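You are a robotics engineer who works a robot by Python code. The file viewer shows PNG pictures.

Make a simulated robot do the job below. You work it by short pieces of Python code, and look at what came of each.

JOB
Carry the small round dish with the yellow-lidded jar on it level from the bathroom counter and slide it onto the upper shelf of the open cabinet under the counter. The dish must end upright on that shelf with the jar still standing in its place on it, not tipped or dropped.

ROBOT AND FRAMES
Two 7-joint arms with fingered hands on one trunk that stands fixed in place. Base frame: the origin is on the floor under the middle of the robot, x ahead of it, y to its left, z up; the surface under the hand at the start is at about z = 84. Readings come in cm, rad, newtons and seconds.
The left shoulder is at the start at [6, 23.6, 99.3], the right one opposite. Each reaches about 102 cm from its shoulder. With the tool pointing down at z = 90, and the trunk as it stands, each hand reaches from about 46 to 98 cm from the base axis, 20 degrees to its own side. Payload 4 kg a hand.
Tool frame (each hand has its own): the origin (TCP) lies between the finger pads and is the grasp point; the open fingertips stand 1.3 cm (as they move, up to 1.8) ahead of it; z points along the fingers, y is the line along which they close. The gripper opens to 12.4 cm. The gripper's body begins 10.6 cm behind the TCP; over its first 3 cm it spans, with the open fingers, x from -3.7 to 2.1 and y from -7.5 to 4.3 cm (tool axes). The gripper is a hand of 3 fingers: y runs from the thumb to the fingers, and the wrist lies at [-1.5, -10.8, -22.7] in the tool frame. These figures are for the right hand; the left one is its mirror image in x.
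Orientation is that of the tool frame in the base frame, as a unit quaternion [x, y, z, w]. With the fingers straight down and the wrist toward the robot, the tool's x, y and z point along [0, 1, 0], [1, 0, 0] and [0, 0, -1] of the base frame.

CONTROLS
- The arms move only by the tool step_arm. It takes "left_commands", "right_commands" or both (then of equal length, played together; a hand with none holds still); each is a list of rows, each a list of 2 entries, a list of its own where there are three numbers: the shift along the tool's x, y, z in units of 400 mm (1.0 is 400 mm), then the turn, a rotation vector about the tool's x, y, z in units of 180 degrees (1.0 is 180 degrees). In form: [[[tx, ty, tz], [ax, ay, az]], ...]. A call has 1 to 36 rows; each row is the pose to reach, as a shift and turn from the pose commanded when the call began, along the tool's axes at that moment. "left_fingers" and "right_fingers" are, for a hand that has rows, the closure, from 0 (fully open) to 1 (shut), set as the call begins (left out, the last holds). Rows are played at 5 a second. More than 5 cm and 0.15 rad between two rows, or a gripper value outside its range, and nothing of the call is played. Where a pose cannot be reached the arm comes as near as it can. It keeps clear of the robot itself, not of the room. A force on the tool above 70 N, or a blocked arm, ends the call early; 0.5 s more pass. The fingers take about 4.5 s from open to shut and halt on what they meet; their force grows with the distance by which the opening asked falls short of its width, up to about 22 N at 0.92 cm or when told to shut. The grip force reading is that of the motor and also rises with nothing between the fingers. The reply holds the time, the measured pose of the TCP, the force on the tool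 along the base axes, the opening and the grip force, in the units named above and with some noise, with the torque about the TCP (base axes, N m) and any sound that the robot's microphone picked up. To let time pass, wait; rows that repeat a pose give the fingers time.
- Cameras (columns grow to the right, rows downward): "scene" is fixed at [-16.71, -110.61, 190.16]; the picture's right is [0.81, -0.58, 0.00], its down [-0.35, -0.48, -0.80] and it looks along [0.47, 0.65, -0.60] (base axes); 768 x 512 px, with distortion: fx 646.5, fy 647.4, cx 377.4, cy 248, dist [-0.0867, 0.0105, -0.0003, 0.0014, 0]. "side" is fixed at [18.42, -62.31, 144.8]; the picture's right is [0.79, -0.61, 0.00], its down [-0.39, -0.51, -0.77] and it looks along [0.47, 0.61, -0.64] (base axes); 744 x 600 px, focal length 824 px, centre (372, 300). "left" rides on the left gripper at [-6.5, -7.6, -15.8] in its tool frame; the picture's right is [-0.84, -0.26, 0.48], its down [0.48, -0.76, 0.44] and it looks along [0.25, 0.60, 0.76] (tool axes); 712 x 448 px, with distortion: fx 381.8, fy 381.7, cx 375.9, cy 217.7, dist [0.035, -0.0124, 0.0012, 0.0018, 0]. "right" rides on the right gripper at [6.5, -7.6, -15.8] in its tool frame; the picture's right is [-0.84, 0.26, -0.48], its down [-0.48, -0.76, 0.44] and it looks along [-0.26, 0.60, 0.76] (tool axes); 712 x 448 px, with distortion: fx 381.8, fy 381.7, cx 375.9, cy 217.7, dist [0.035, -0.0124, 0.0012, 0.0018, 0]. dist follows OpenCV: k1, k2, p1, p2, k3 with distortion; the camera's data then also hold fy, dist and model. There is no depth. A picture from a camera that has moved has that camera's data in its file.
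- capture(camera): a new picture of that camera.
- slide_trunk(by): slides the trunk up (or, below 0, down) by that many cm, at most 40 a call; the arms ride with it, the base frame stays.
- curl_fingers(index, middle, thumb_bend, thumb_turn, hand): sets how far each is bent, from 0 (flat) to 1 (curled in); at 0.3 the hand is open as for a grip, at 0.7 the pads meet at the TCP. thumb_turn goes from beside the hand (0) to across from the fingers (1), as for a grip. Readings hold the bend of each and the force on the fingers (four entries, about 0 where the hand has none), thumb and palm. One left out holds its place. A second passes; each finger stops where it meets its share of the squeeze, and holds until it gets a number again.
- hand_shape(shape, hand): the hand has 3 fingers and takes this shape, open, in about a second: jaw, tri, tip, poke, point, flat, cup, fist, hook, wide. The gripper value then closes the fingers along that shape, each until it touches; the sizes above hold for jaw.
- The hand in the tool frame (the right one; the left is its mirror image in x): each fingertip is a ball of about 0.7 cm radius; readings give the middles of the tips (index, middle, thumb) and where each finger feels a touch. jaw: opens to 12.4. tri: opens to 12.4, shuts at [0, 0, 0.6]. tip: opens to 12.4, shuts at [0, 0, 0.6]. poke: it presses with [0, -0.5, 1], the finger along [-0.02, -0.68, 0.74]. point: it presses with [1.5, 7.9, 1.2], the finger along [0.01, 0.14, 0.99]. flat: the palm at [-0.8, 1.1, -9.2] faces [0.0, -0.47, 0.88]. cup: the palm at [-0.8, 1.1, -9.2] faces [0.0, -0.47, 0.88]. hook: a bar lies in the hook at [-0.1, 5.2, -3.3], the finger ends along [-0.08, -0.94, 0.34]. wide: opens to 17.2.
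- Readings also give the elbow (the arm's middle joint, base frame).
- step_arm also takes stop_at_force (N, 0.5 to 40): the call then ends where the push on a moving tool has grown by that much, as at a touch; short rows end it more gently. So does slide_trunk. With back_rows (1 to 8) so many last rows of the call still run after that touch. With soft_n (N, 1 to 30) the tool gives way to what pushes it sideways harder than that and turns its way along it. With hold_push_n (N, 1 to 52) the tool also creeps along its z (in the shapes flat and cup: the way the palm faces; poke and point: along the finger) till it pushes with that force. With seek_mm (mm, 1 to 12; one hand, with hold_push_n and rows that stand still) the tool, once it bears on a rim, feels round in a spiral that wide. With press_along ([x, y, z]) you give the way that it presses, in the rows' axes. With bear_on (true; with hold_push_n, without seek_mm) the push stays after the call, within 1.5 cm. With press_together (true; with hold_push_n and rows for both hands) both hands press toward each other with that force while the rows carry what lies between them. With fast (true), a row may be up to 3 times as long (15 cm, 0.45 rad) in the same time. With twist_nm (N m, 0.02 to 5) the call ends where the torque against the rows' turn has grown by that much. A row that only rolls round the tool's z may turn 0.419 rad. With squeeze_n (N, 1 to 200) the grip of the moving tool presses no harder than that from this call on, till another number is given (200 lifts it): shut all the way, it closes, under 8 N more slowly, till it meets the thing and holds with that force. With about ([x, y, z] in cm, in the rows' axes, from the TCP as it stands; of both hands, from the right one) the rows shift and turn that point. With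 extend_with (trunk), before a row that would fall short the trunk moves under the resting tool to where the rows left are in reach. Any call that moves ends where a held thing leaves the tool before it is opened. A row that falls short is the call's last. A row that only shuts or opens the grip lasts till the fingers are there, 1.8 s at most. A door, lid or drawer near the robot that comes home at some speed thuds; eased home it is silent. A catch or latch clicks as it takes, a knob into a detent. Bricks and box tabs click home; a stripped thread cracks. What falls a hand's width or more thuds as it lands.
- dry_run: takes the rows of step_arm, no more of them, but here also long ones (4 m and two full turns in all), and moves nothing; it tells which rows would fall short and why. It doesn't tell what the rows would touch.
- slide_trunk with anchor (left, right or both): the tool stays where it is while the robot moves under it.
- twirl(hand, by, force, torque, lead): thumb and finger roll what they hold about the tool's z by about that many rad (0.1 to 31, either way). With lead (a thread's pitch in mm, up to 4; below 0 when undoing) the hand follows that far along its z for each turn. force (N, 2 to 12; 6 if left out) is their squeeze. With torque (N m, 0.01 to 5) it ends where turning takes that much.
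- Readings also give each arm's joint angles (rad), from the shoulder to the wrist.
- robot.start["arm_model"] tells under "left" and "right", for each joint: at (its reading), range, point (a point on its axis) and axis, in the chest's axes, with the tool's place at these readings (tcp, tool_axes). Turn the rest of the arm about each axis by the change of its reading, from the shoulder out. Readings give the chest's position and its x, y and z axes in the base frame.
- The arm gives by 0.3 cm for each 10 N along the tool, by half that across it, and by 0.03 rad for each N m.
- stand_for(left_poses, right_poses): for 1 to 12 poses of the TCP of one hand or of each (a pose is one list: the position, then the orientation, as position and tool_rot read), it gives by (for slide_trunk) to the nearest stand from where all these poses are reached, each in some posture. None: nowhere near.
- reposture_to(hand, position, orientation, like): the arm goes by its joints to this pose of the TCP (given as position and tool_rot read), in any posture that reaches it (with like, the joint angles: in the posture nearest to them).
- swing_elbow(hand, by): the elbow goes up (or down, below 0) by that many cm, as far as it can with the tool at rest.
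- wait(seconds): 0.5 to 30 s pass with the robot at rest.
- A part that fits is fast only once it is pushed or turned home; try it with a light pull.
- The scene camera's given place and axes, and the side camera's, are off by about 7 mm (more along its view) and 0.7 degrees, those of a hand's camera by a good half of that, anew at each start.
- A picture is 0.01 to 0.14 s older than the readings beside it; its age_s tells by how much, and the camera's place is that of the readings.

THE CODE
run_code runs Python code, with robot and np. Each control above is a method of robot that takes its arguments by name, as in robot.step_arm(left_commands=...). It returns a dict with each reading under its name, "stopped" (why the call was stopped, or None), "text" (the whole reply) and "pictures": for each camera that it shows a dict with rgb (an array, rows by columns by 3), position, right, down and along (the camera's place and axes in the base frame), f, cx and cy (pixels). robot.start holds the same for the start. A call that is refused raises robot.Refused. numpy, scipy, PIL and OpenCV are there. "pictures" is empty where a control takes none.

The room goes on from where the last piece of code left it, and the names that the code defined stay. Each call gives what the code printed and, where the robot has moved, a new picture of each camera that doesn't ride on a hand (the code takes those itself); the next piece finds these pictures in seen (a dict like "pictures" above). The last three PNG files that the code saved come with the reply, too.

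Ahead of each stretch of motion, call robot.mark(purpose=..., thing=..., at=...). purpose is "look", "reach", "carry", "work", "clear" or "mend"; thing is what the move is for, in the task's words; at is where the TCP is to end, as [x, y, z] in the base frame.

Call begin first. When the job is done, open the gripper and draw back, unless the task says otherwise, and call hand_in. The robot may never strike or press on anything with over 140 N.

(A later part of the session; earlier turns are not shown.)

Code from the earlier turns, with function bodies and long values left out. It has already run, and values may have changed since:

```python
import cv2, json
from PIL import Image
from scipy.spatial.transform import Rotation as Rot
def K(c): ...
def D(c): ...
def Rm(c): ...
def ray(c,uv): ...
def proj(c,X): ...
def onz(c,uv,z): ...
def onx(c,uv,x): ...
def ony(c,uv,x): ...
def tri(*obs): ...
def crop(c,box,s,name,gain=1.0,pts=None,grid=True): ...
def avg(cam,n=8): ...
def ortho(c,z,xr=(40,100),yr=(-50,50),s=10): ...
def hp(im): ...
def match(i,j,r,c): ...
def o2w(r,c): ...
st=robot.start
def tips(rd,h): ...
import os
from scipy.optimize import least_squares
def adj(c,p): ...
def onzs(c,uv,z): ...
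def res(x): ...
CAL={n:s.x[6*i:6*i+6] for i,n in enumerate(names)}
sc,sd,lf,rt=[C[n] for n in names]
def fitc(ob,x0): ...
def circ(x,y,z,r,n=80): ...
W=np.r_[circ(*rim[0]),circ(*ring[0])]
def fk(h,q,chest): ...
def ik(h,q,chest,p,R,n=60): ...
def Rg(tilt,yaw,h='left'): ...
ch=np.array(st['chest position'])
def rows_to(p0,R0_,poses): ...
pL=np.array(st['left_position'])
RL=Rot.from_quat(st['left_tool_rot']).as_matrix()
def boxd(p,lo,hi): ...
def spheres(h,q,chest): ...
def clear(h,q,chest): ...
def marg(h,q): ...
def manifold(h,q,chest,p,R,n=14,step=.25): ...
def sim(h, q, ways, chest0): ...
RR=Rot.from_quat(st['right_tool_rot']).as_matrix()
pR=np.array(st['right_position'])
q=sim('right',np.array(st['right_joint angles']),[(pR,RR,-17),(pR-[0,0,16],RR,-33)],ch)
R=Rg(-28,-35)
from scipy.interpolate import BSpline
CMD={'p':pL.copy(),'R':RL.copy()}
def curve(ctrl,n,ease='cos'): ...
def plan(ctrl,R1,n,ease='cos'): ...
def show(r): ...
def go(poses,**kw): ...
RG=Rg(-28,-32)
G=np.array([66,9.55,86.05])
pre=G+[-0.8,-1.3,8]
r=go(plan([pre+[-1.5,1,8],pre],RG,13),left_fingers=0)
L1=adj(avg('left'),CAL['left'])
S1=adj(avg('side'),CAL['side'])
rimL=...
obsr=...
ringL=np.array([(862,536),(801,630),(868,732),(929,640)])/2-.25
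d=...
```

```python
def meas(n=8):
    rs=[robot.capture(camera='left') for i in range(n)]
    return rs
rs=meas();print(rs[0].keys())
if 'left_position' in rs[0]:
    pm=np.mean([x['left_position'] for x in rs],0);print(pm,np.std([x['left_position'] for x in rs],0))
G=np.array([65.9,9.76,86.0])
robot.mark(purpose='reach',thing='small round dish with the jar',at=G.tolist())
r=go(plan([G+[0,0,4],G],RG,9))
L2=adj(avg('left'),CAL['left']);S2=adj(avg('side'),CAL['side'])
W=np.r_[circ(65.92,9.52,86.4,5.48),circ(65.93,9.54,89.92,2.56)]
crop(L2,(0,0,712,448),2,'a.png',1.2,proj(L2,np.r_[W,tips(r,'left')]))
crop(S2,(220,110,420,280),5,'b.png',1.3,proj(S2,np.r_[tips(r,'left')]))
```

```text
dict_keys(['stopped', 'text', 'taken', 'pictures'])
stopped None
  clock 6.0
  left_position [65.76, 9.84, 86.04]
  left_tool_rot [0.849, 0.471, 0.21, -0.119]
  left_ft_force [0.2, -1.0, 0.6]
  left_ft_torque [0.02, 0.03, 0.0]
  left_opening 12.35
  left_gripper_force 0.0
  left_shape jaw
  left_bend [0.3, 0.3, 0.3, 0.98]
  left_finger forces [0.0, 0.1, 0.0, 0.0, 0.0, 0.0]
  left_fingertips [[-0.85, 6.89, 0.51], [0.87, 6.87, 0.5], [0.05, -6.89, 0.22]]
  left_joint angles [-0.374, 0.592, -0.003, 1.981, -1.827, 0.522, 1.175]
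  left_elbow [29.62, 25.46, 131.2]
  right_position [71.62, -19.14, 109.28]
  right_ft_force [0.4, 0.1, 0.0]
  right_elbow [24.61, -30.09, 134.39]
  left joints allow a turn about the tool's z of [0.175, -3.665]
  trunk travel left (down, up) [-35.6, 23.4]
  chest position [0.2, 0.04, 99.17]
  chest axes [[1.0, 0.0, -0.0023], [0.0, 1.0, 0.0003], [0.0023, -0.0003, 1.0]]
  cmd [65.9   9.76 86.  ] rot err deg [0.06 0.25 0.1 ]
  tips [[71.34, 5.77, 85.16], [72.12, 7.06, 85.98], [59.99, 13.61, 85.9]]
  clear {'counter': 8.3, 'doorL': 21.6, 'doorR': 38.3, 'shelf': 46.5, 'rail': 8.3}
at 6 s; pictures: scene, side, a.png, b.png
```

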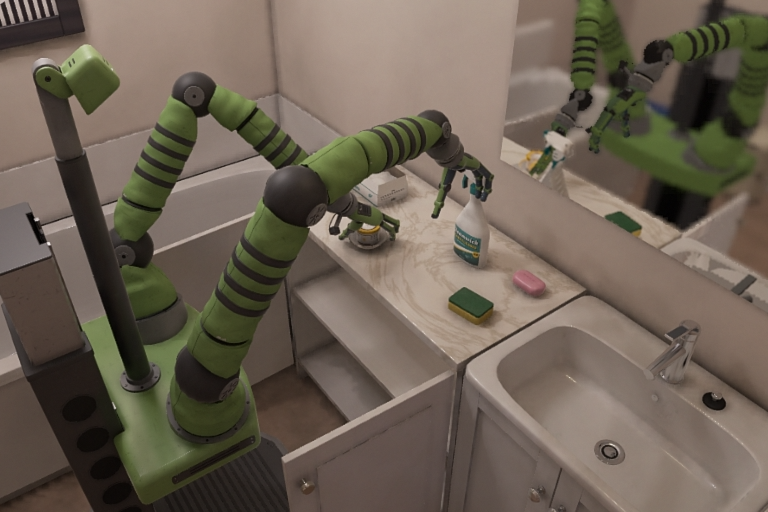

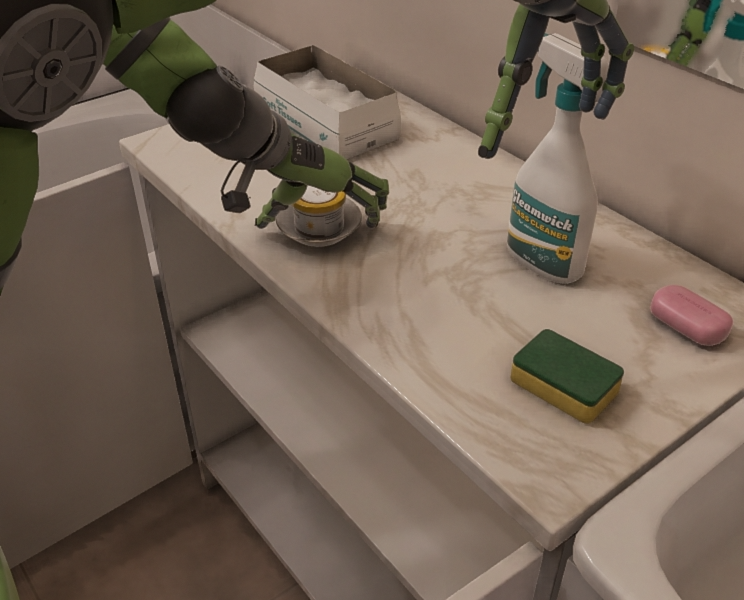

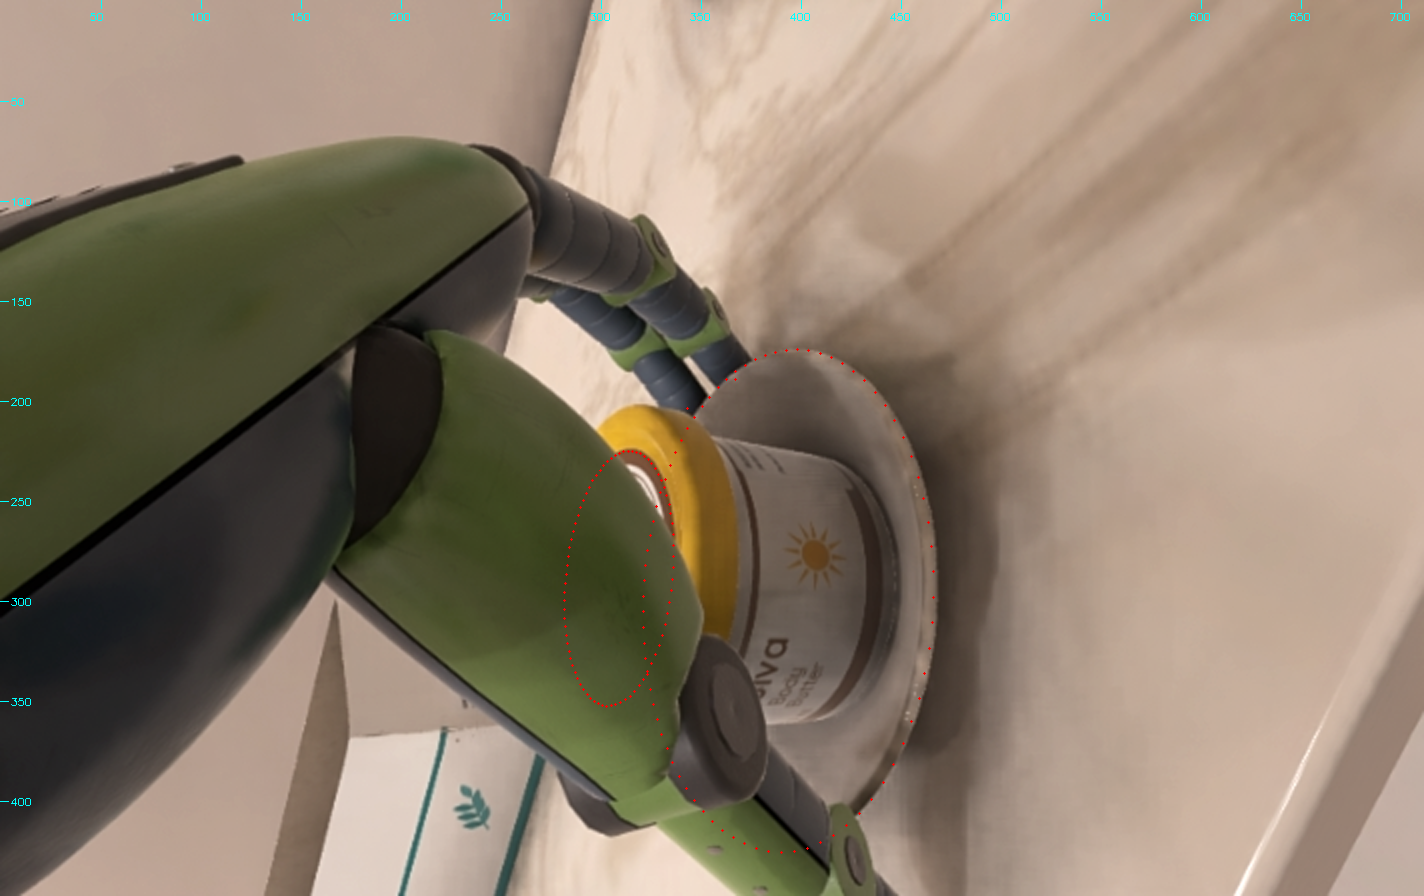

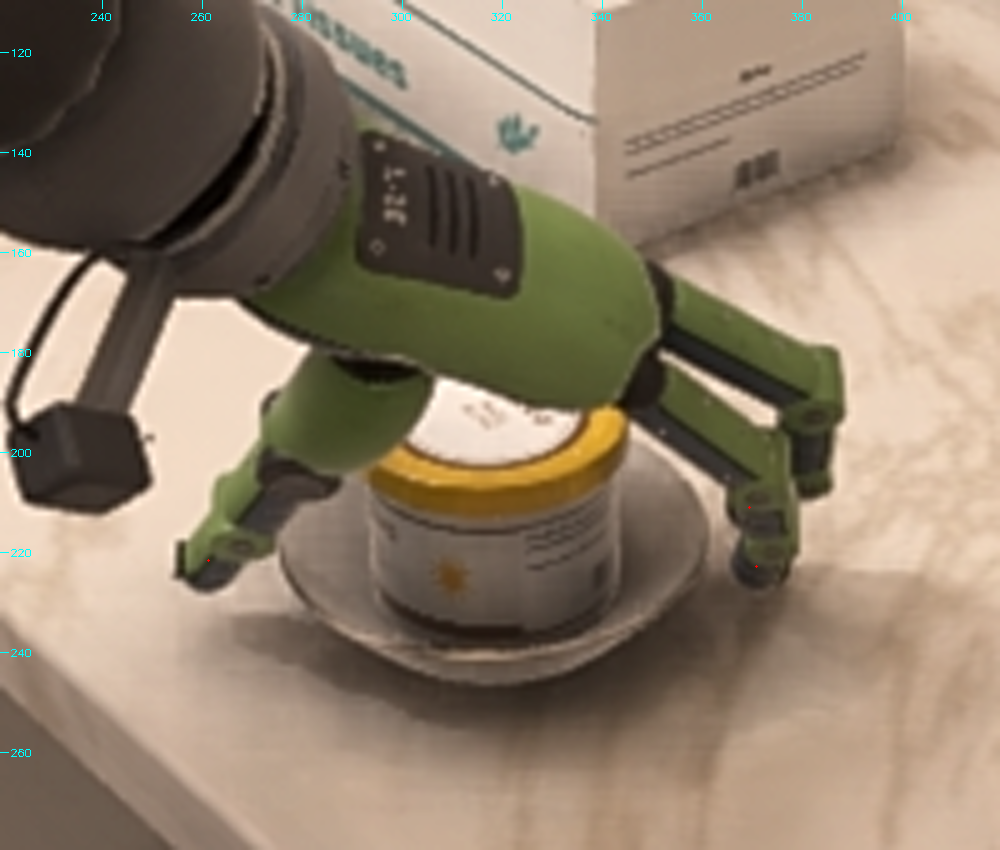

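```python
robot.mark(purpose='reach',thing='small round dish with the jar',at=G.tolist())
r=go([(G,RG)],left_fingers=1,squeeze_n=10)
print(r['text'])
def look(r,box=(220,110,420,280)):
    global L,S
    L=adj(avg('left',4),CAL['left']);S=adj(avg('side',4),CAL['side'])
    crop(L,(0,0,712,448),2,'a.png',1.3,proj(L2,W))
    crop(S,box,5,'b.png',1.4,proj(S,np.r_[tips(r,'left')]))
look(r);L3=L;r3=r
```

```text
stopped None
  clock 7.3
  left_position [65.73, 9.81, 86.06]
  left_tool_rot [0.849, 0.471, 0.21, -0.119]
  left_ft_force [-0.8, -0.5, 0.5]
  left_mean force [-0.14, -0.39, 0.12]
  left_ft_torque [0.04, 0.08, 0.03]
  left_opening 10.1
  left_gripper_force 9.9
  left_shape jaw
  left_bend [0.35, 0.35, 0.39, 0.99]
  left_finger forces [7.1, 3.9, 0.0, 0.0, 11.2, 0.1]
  left_fingertips [[-0.79, 6.15, 0.51], [0.88, 6.16, 0.49], [0.02, -5.91, 0.59]]
  left_touch [[-0.7, 5.68, 0.52], [0.88, 5.75, 0.28], [0.0, -5.01, -0.33]]
  left_joint angles [-0.374, 0.592, -0.003, 1.981, -1.824, 0.522, 1.171]
  left_elbow [29.62, 25.46, 131.2]
  right_position [71.61, -19.14, 109.28]
  right_ft_force [-0.5, 0.4, -0.9]
  right_elbow [24.61, -30.09, 134.39]
  left joints allow a turn about the tool's z of [0.175, -3.665]
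  trunk travel left (down, up) [-35.6, 23.4]
  chest position [0.19, 0.04, 99.17]
  chest axes [[1.0, 0.0, -0.0022], [0.0, 1.0, 0.0003], [0.0022, -0.0003, 1.0]]
  cmd [65.9   9.76 86.  ] rot err deg [0.06 0.25 0.1 ]
  tips [[70.71, 6.17, 85.21], [71.49, 7.41, 86.01], [60.87, 13.18, 85.57]]
  clear {'counter': 8.3, 'doorL': 21.6, 'doorR': 38.3, 'shelf': 46.5, 'rail': 8.3}
clock: 7.3
left_position: [65.73, 9.81, 86.06]
left_tool_rot: [0.849, 0.471, 0.21, -0.119]
left_ft_force: [-0.8, -0.5, 0.5]
left_mean force: [-0.14, -0.39, 0.12]
left_ft_torque: [0.04, 0.08, 0.03]
left_opening: 10.1
left_gripper_force: 9.9
left_shape: jaw
left_bend: [0.35, 0.35, 0.39, 0.99]
left_finger forces: [7.1, 3.9, 0.0, 0.0, 11.2, 0.1]
left_fingertips: [[-0.79, 6.15, 0.51], [0.88, 6.16, 0.49], [0.02, -5.91, 0.59]]
left_touch: [[-0.7, 5.68, 0.52], [0.88, 5.75, 0.28], [0.0, -5.01, -0.33]]
left_joint angles: [-0.374, 0.592, -0.003, 1.981, -1.824, 0.522, 1.171]
left_elbow: [29.62, 25.46, 131.2]
right_position: [71.61, -19.14, 109.28]
right_tool_rot: [0.707, 0.707, 0.0, -0.001]
right_ft_force: [-0.5, 0.4, -0.9]
right_mean force: [-0.03, 0.03, 0.13]
right_ft_torque: [-0.01, 0.02, -0.02]
right_opening: 12.37
right_gripper_force: 0.1
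right_shape: jaw
right_bend: [0.3, 0.3, 0.3, 0.98]
right_finger forces: [0.0, 0.0, 0.1, 0.0, 0.0, 0.0]
right_fingertips: [[0.8, 6.91, 0.46], [-0.92, 6.88, 0.49], [-0.08, -6.92, 0.18]]
right_joint angles: [-0.323, 0.41, -0.101, 1.405, -0.543, 0.806, 0.4]
right_elbow: [24.61, -30.09, 134.39]
left joints allow a turn about the tool's z of: [0.175, -3.665]
trunk travel left (down, up): [-35.6, 23.4]
chest position: [0.19, 0.04, 99.17]
chest axes: [[1.0, 0.0, -0.0022], [0.0, 1.0, 0.0003], [0.0022, -0.0003, 1.0]]
at 7 s; pictures: scene, side, a.png, b.png
```

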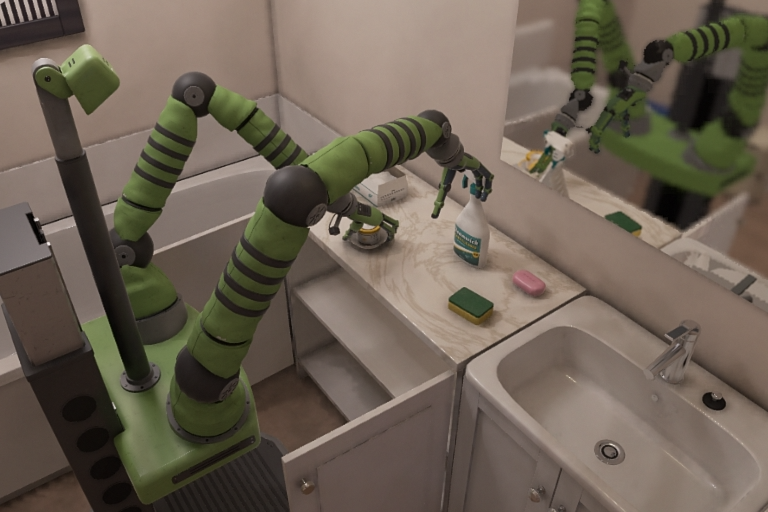

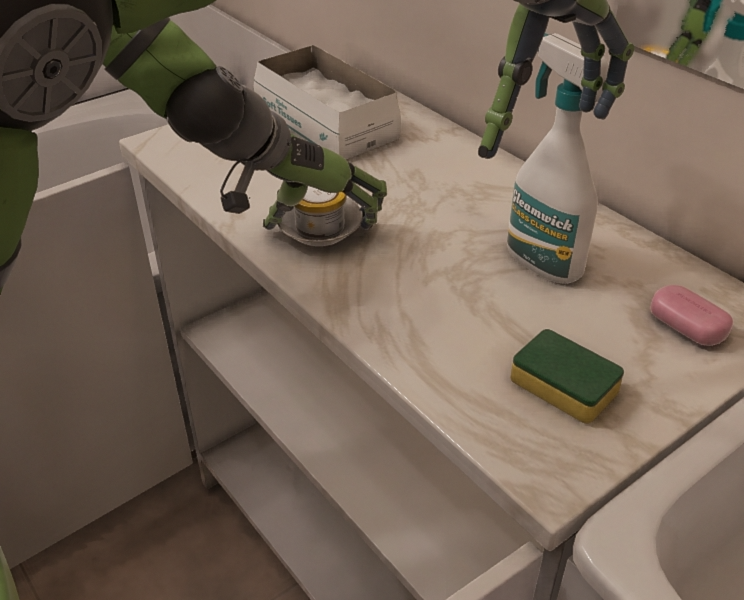

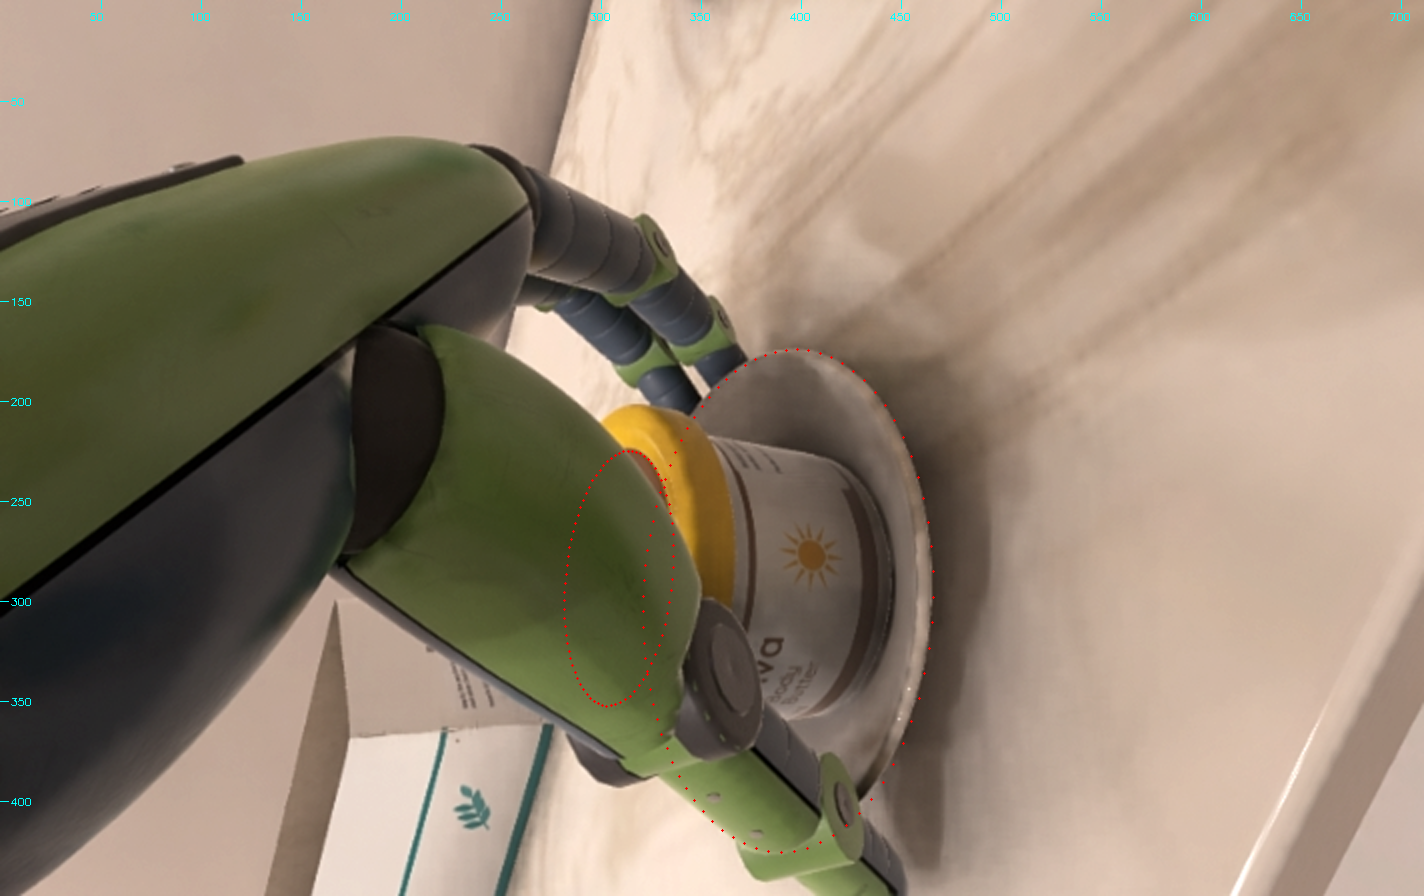

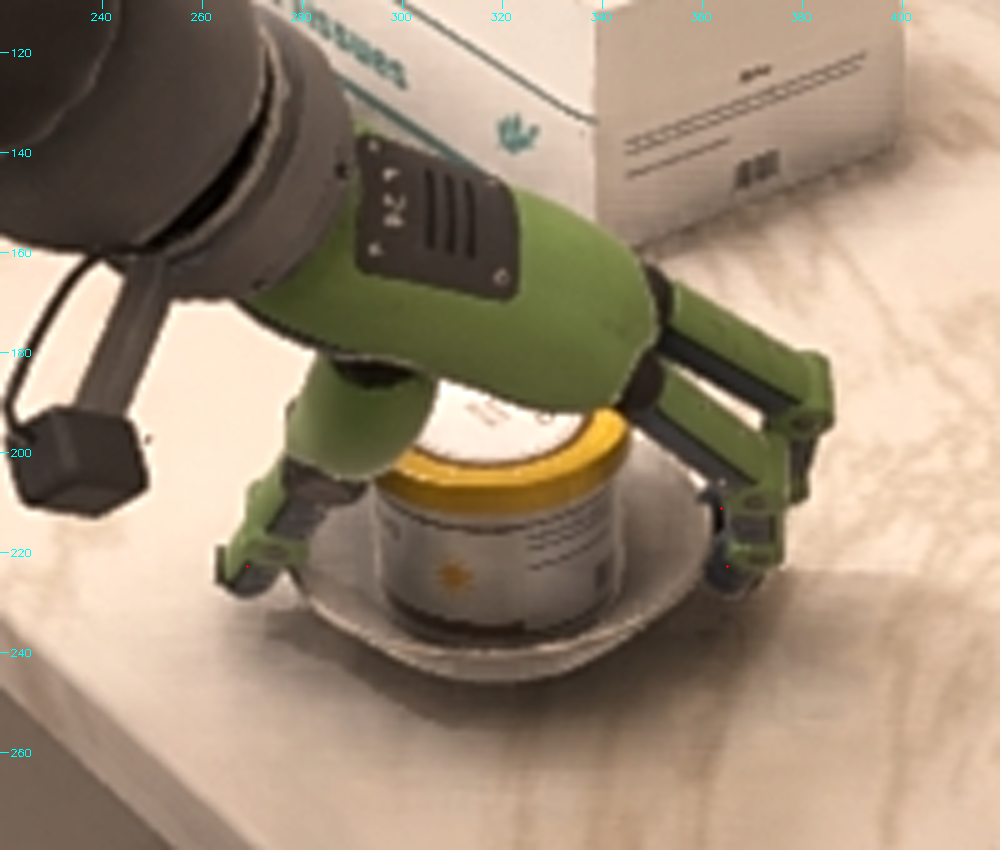

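```python
robot.mark(purpose='carry',thing='small round dish with the jar',at=[68,2,47.9])
r=go(plan([G+[0,0,2],G+[-0.8,-0.3,3.5]],RG,7))
look(r,(220,90,420,260));L4=L
```

```text
stopped None
  clock 9.2
  left_position [65.04, 9.43, 89.58]
  left_tool_rot [0.849, 0.471, 0.21, -0.119]
  left_ft_force [0.8, -0.4, -2.1]
  left_ft_torque [0.0, 0.0, 0.01]
  left_opening 10.09
  left_gripper_force 10.4
  left_shape jaw
  left_bend [0.35, 0.35, 0.34, 0.98]
  left_finger forces [7.0, 3.9, 0.0, 0.0, 10.4, 0.1]
  left_fingertips [[-0.79, 6.15, 0.51], [0.88, 6.16, 0.49], [-0.07, -5.78, 0.58]]
  left_touch [[-0.73, 5.74, 0.5], [0.86, 5.72, 0.23], [-0.08, -5.12, -0.31]]
  left_joint angles [-0.398, 0.527, 0.009, 1.976, -1.679, 0.534, 1.031]
  left_elbow [27.76, 26.22, 132.68]
  right_position [71.63, -19.14, 109.28]
  right_ft_force [0.3, 0.7, -0.1]
  right_elbow [24.61, -30.09, 134.39]
  left joints allow a turn about the tool's z of [0.175, -3.665]
  trunk travel left (down, up) [-35.6, 23.4]
  chest position [0.2, 0.05, 99.17]
  chest axes [[1.0, 0.0, -0.0024], [0.0, 1.0, 0.0002], [0.0024, -0.0002, 1.0]]
  cmd [65.1   9.46 89.5 ] rot err deg [0.06 0.25 0.1 ]
  tips [[70.02, 5.79, 88.73], [70.8, 7.03, 89.53], [60.24, 12.66, 89.06]]
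  clear {'counter': 11.9, 'doorL': 21.6, 'doorR': 39.6, 'shelf': 50.1, 'rail': 11.9}
at 9 s; pictures: scene, side, a.png, b.png
```

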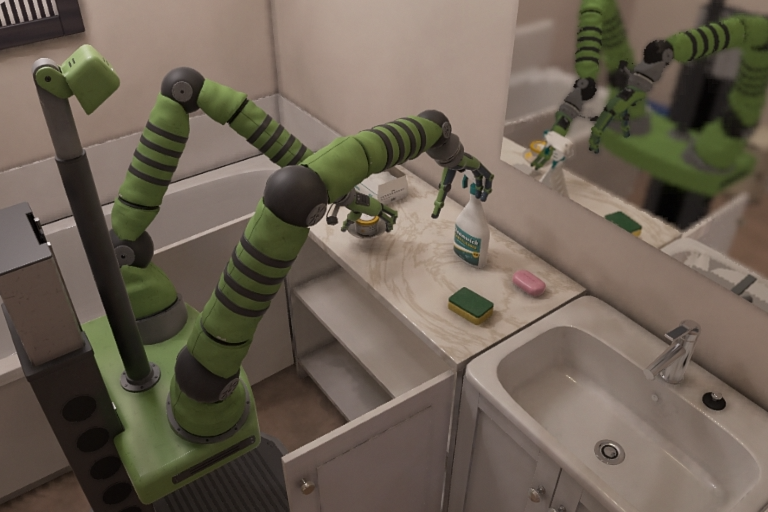

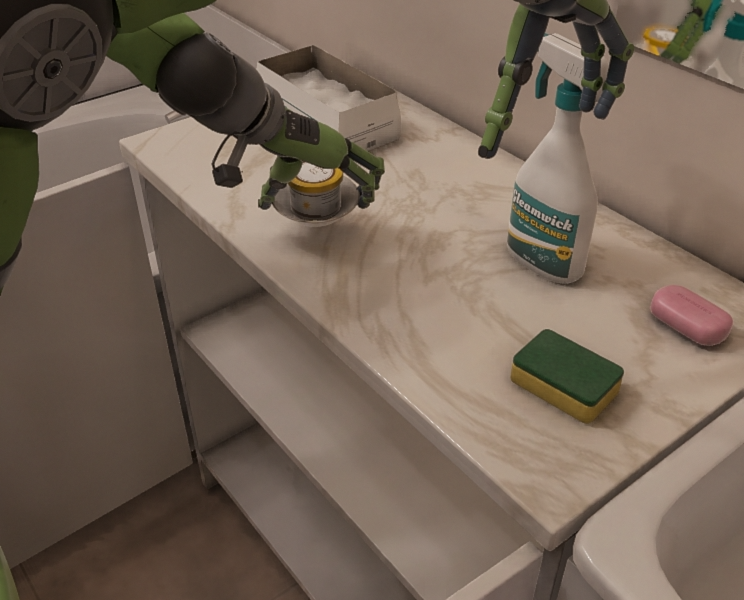

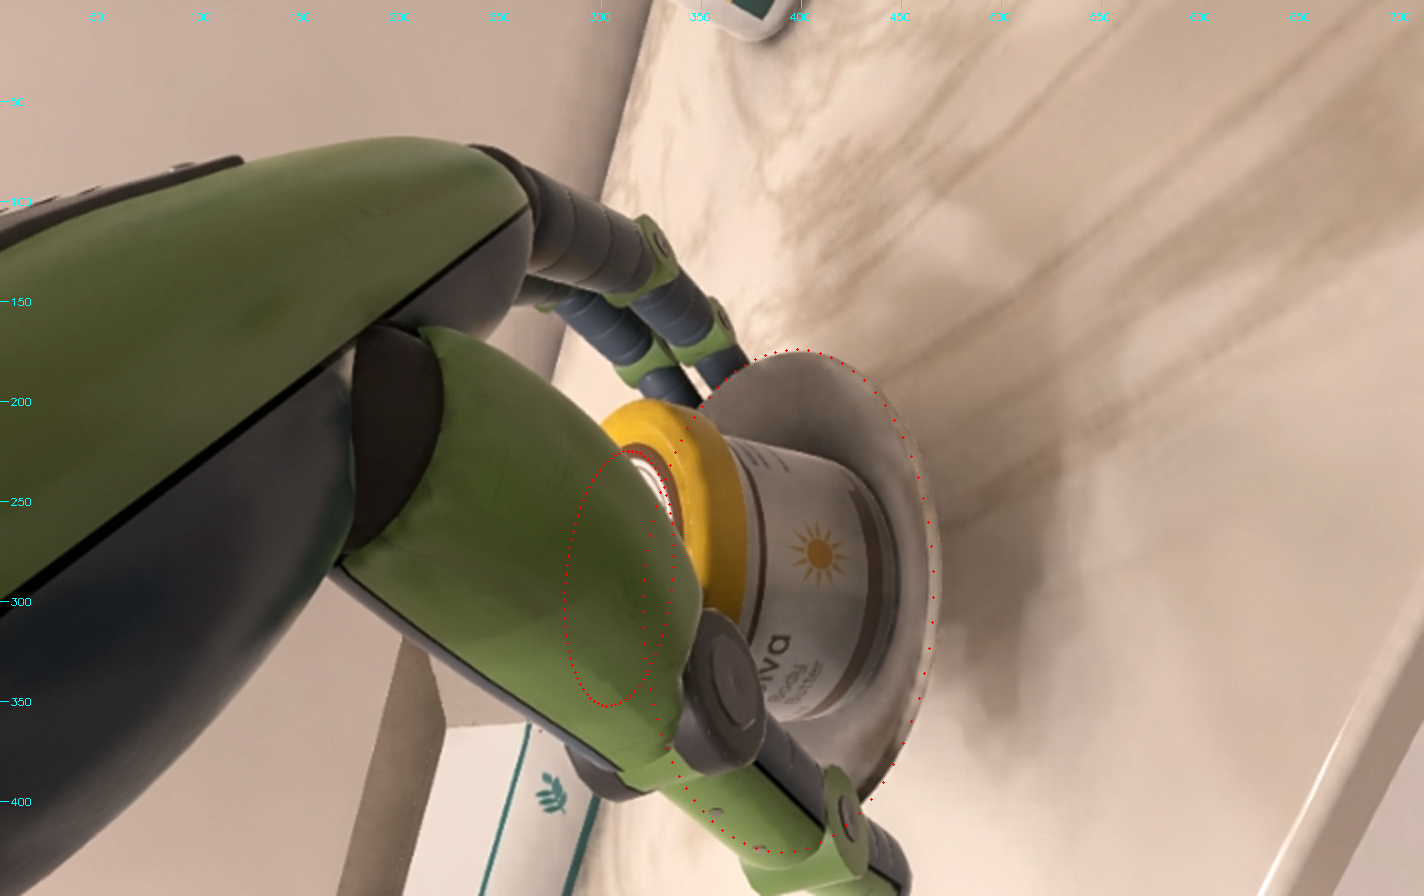

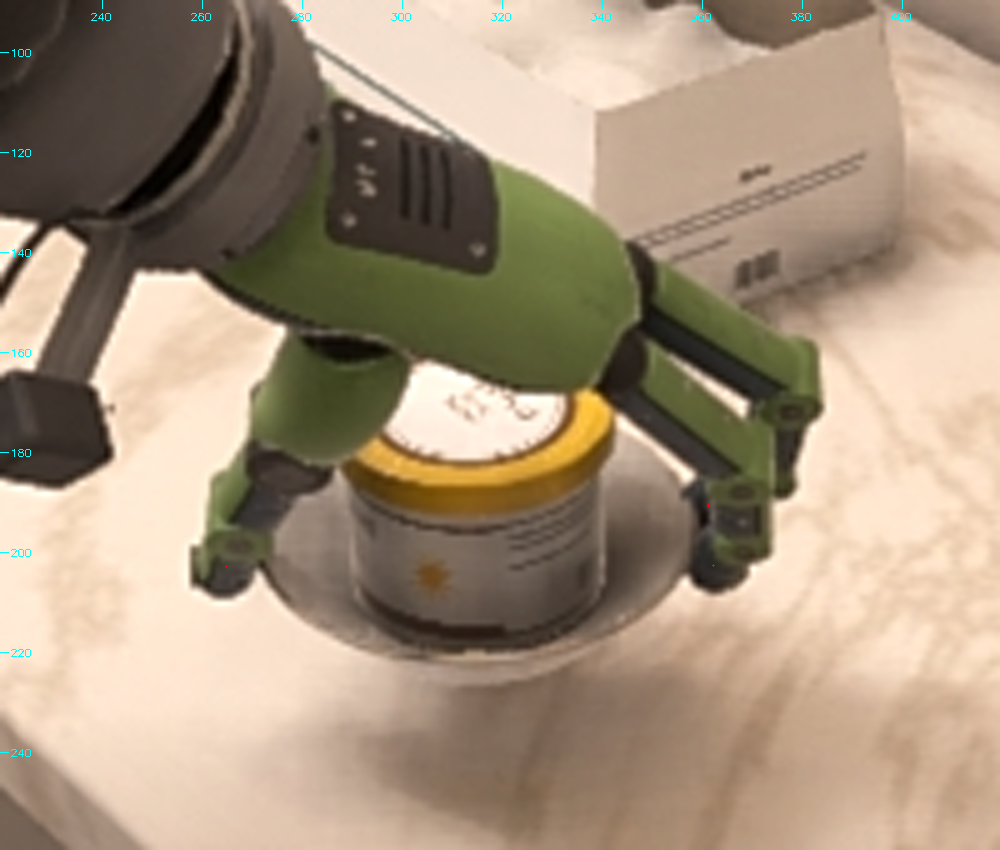

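```python
from scipy.ndimage import map_coordinates
C0=np.array([65.92,9.52,86.4])
def feat(c,s=0.8):
    g=np.log(c['rgb'].astype(np.float32)+12)
    return cv2.GaussianBlur(g,(0,0),s)-cv2.GaussianBlur(g,(0,0),s*4)
# points on jar wall, lid wall and rim, as in picture L2 (dish on the counter)
pts=[]
for a in np.radians(np.arange(150,275,1.5)):
    for z in np.arange(85.2,89.9,.06):
        rr=3.2 if z<88.9 else 3.47
        pts.append([C0[0]+rr*np.cos(a),C0[1]+rr*np.sin(a),z])
pts=np.array(pts);uv=proj(L2,pts)
keep=~((uv[:,0]<392)&(uv[:,1]>288))&~((uv[:,0]-300)<(uv[:,1]-195)*0.72)&(uv[:,1]<350)&(uv[:,0]<446)
JP=pts[keep]
RP=np.vstack([circ(C0[0],C0[1],86.4,rr,400) for rr in np.arange(5.2,5.65,.05)]);uv=proj(L2,RP);RP=RP[(uv[:,0]>380)&(uv[:,1]<372)]
MP=np.vstack([JP,RP])
def samp(F,uv): return np.concatenate([map_coordinates(F[...,k],[uv[:,1],uv[:,0]],order=1) for k in range(3)])
def dishpose(c,x0=np.zeros(6)):
    x=x0.copy()
    for s_ in (3,1.6,0.9):
        F0=samp(feat(L2,s_),proj(L2,MP));F=feat(c,s_)
        f=lambda x:np.r_[samp(F,proj(L2,Rot.from_rotvec(x[3:]/10).apply(MP-C0)+C0+x[:3]))-F0,x*0.05]
        x=least_squares(f,x,loss='soft_l1',f_scale=0.03,diff_step=None,x_scale=.1).x
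    return x[:3].round(2),np.degrees(x[3:]/10).round(1)
print(dishpose(L3),dishpose(L4))
r_=robot.capture(camera='left');print(r_['text']);print(dishpose(r_['pictures']['left']))
```

```text
(array([ 0.17,  0.03, -0.02]), array([-0.2, -0.1, -0.8])) (array([ 0.22,  0.04, -0.16]), array([ 2. , -0.8, -0.9]))
taken
(array([ 0.23,  0.05, -0.17]), array([ 2. , -0.8, -0.8]))
at 9 s; pictures: none, as the robot has not moved
```

```python
r=robot.wait(seconds=1.0);show(r);print(dishpose(avg('left',4)))
```

```text
stopped None
  clock 10.2
  left_position [65.01, 9.42, 89.61]
  left_tool_rot [0.849, 0.471, 0.21, -0.119]
  left_ft_force [-0.1, 0.6, -2.9]
  left_mean force [0.03, -0.33, -2.99]
  left_ft_torque [0.0, 0.02, -0.02]
  left_opening 10.09
  left_gripper_force 10.3
  left_shape jaw
  left_bend [0.35, 0.35, 0.34, 0.98]
  left_finger forces [7.1, 3.9, 0.0, 0.0, 10.4, 0.1]
  left_fingertips [[-0.79, 6.15, 0.51], [0.88, 6.16, 0.49], [-0.07, -5.78, 0.58]]
  left_touch [[-0.72, 5.67, 0.57], [0.91, 5.67, 0.19], [0.03, -5.09, -0.3]]
  left_joint angles [-0.4, 0.527, 0.009, 1.976, -1.677, 0.534, 1.031]
  left_elbow [27.44, 25.84, 132.77]
  right_position [71.62, -19.13, 109.28]
  right_ft_force [-0.1, -0.3, 0.1]
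  right_elbow [24.61, -30.09, 134.39]
  trunk travel left (down, up) [-35.6, 23.4]
  chest position [0.2, 0.05, 99.17]
  chest axes [[1.0, 0.0, -0.0023], [0.0, 1.0, 0.0002], [0.0023, -0.0002, 1.0]]
  cmd [65.1   9.46 89.5 ] rot err deg [0.06 0.25 0.1 ]
  tips [[69.99, 5.78, 88.76], [70.77, 7.02, 89.56], [60.21, 12.65, 89.09]]
  clear {'counter': 11.9, 'doorL': 21.6, 'doorR': 39.5, 'shelf': 50.1, 'rail': 11.9}
(array([ 0.24,  0.04, -0.17]), array([ 2. , -0.7, -0.9]))
at 10 s; pictures: scene, side
```

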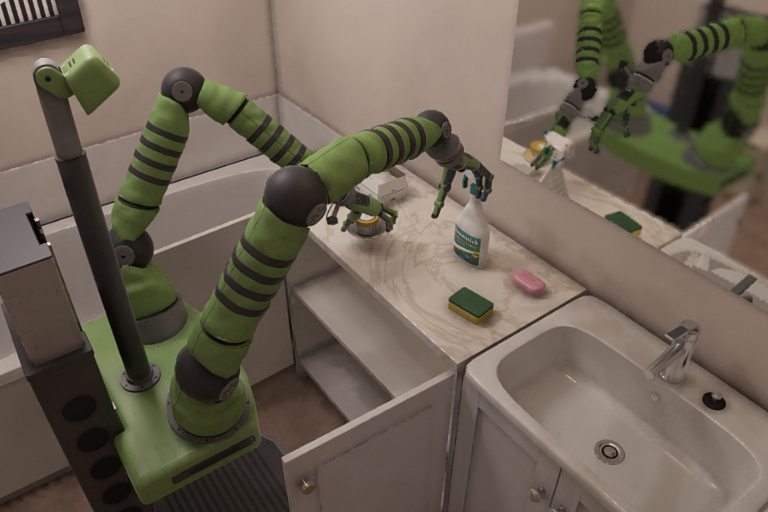

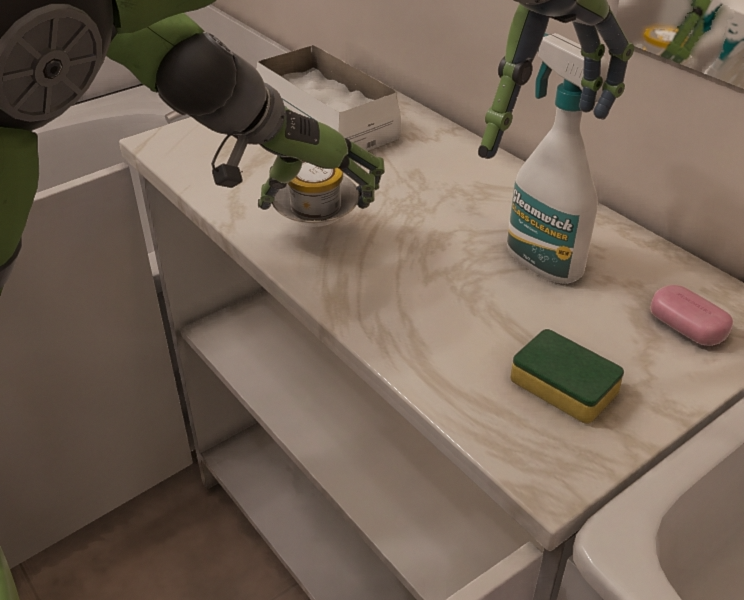

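```python
RC=Rot.from_rotvec(np.radians([-2.0,0.7,0])).as_matrix()@RG
robot.mark(purpose='carry',thing='small round dish with the jar',at=[44.5,1,87])
ps=plan([[55,5,90.5],[45,1.2,90],[44.5,1,87]],RC,17)
d=robot.dry_run(left_commands=rows_to(CMD['p'],CMD['R'],ps));print(d['text'])
if 'every row is in reach' in d['text']:
    r=go(ps);L=avg('left',4);print(dishpose(L));crop(L,(0,0,712,448),2,'a.png',1.4,proj(L2,W));L5=adj(L,CAL['left'])
```

```text
every row is in reach
left fingertips at the last pose, as now bent (base frame): [[49.4, -2.8, 86.3], [50.1, -1.4, 87.1], [39.6, 4.1, 86.4]]
stopped None
  clock 14.0
  left_position [44.47, 1.02, 87.3]
  left_tool_rot [0.852, 0.472, 0.198, -0.107]
  left_ft_force [-0.2, 0.1, -4.0]
  left_ft_torque [0.02, -0.01, -0.01]
  left_opening 10.08
  left_gripper_force 10.4
  left_shape jaw
  left_bend [0.35, 0.36, 0.39, 0.99]
  left_finger forces [7.5, 3.8, 0.1, 0.1, 10.2, 0.0]
  left_fingertips [[-0.78, 6.1, 0.51], [0.82, 6.01, 0.53], [-0.02, -5.97, 0.63]]
  left_touch [[-0.71, 5.56, 0.56], [0.92, 5.58, 0.22], [0.06, -5.12, -0.31]]
  left_joint angles [-0.654, 0.445, 0.173, 2.395, -1.737, 0.803, 1.546]
  left_elbow [21.7, 22.92, 136.3]
  right_position [71.67, -19.24, 109.27]
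  right_ft_force [-0.8, 0.1, 0.1]
  right_elbow [24.61, -30.09, 134.39]
  left joints allow a turn about the tool's z of [0.524, -3.491]
  trunk travel left (down, up) [-35.6, 23.4]
  chest position [0.16, 0.02, 99.17]
  chest axes [[1.0, 0.0, -0.0019], [0.0, 1.0, 0.0005], [0.0019, -0.0005, 1.0]]
  cmd [44.5  1.  87. ] rot err deg [ 0.18  0.13 -0.1 ]
  tips [[49.39, -2.63, 86.53], [50.08, -1.35, 87.21], [39.55, 4.41, 86.7]]
  clear {'counter': 17.5, 'doorL': 21.6, 'doorR': 31.5, 'shelf': 51.5, 'rail': 19.1}
(array([ 0.38,  0.19, -0.39]), array([ 2.7, -0. , -0.8]))
at 14 s; pictures: scene, side, a.png
```

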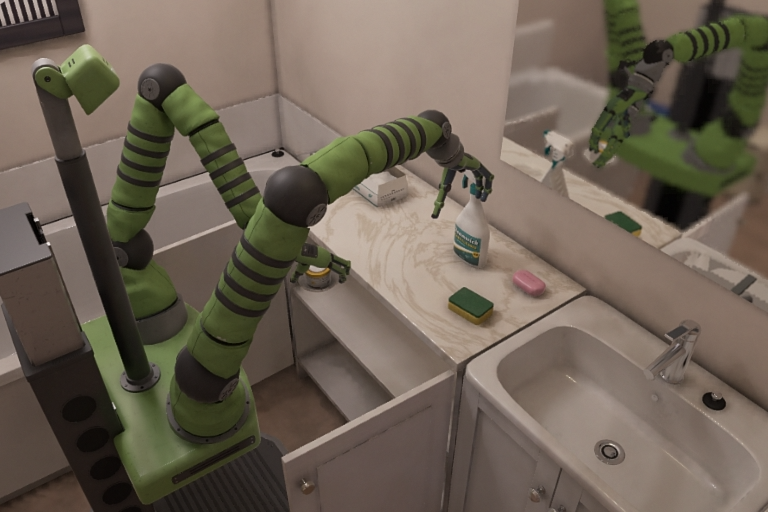

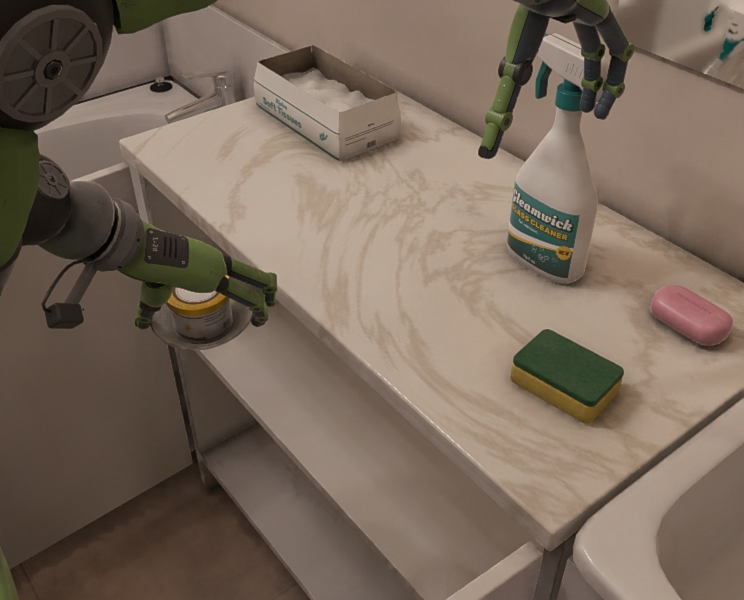

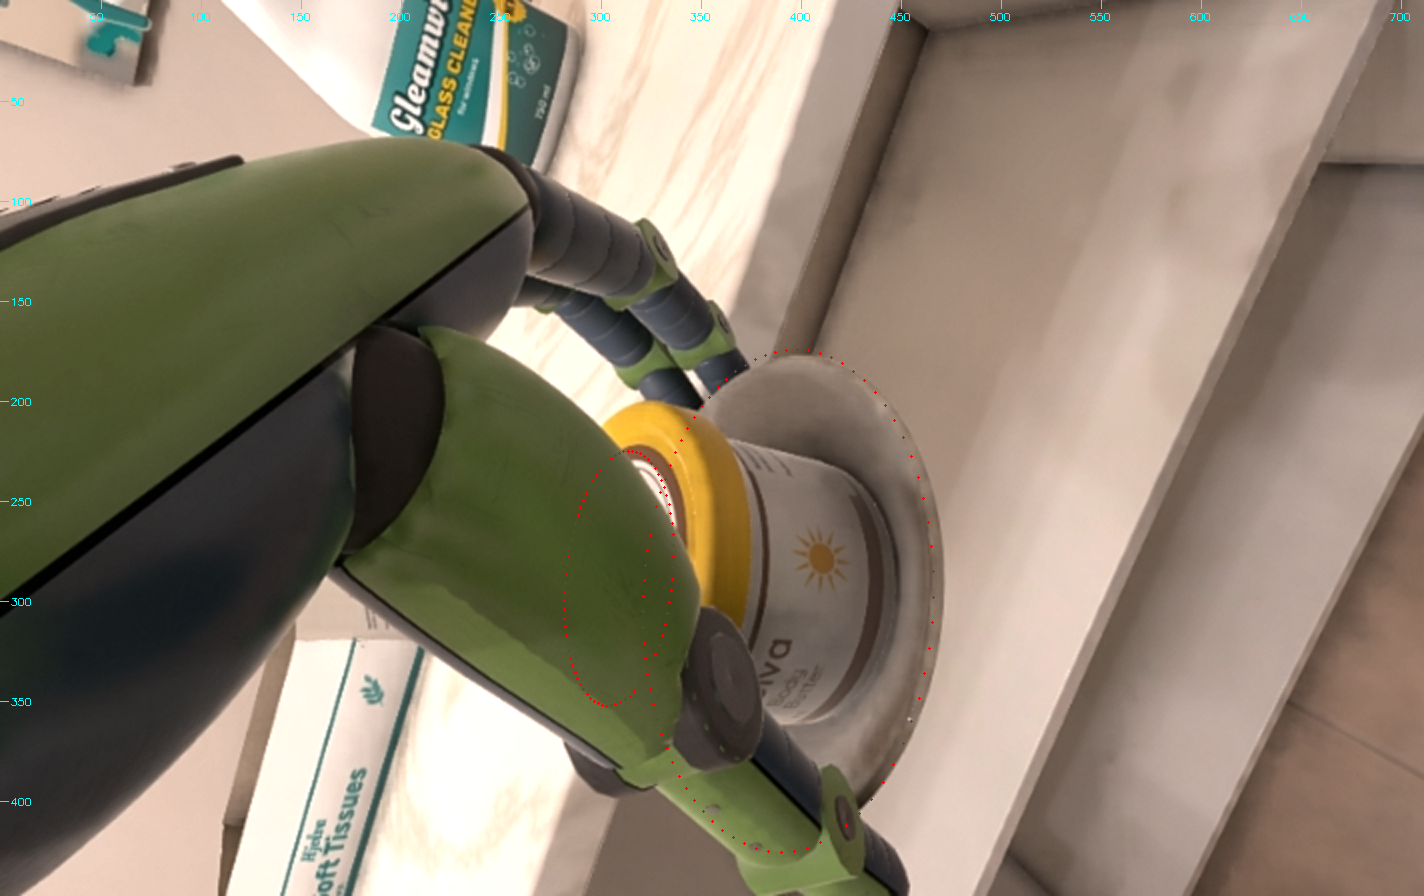

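```python
r5=r
L5=adj(avg('left',8),CAL['left']);S5=adj(avg('side',8),CAL['side'])
print(dishpose(L5))
MPall=MP.copy();MP=JP[JP[:,2]<88.6];print('label only',dishpose(L3),dishpose(L4),dishpose(L5));MP=MPall
ims=[]
for c in (L3,L4,L5):
    crop(c,(290,130,490,448),3,'t.png',1.5,proj(L2,W));ims.append(np.array(Image.open('t.png')))
os.remove('t.png');Image.fromarray(np.hstack(ims)).save('a.png')
r2p=np.array([65.76,9.84,86.04]);R2=Rot.from_quat([0.849,0.471,0.21,-0.119])
def carried(r,X): return (Rot.from_quat(r['left_tool_rot'])*R2.inv()).apply(X-r2p)+r['left_position']
crop(S5,(120,250,300,370),7,'b.png',1.6,proj(S5,np.r_[carried(r5,W),tips(r5,'left')]))
```

```text
(array([ 0.38,  0.19, -0.4 ]), array([ 2.7, -0. , -0.8]))
label only (array([0.12, 0.01, 0.04]), array([-0. , -0.4, -0.8])) (array([ 0.18,  0.03, -0.09]), array([ 2.2, -1.3, -0.8])) (array([ 0.14,  0.11, -0.08]), array([ 3.5, -1.6, -0.8]))
at 14 s; pictures: a.png, b.png
```

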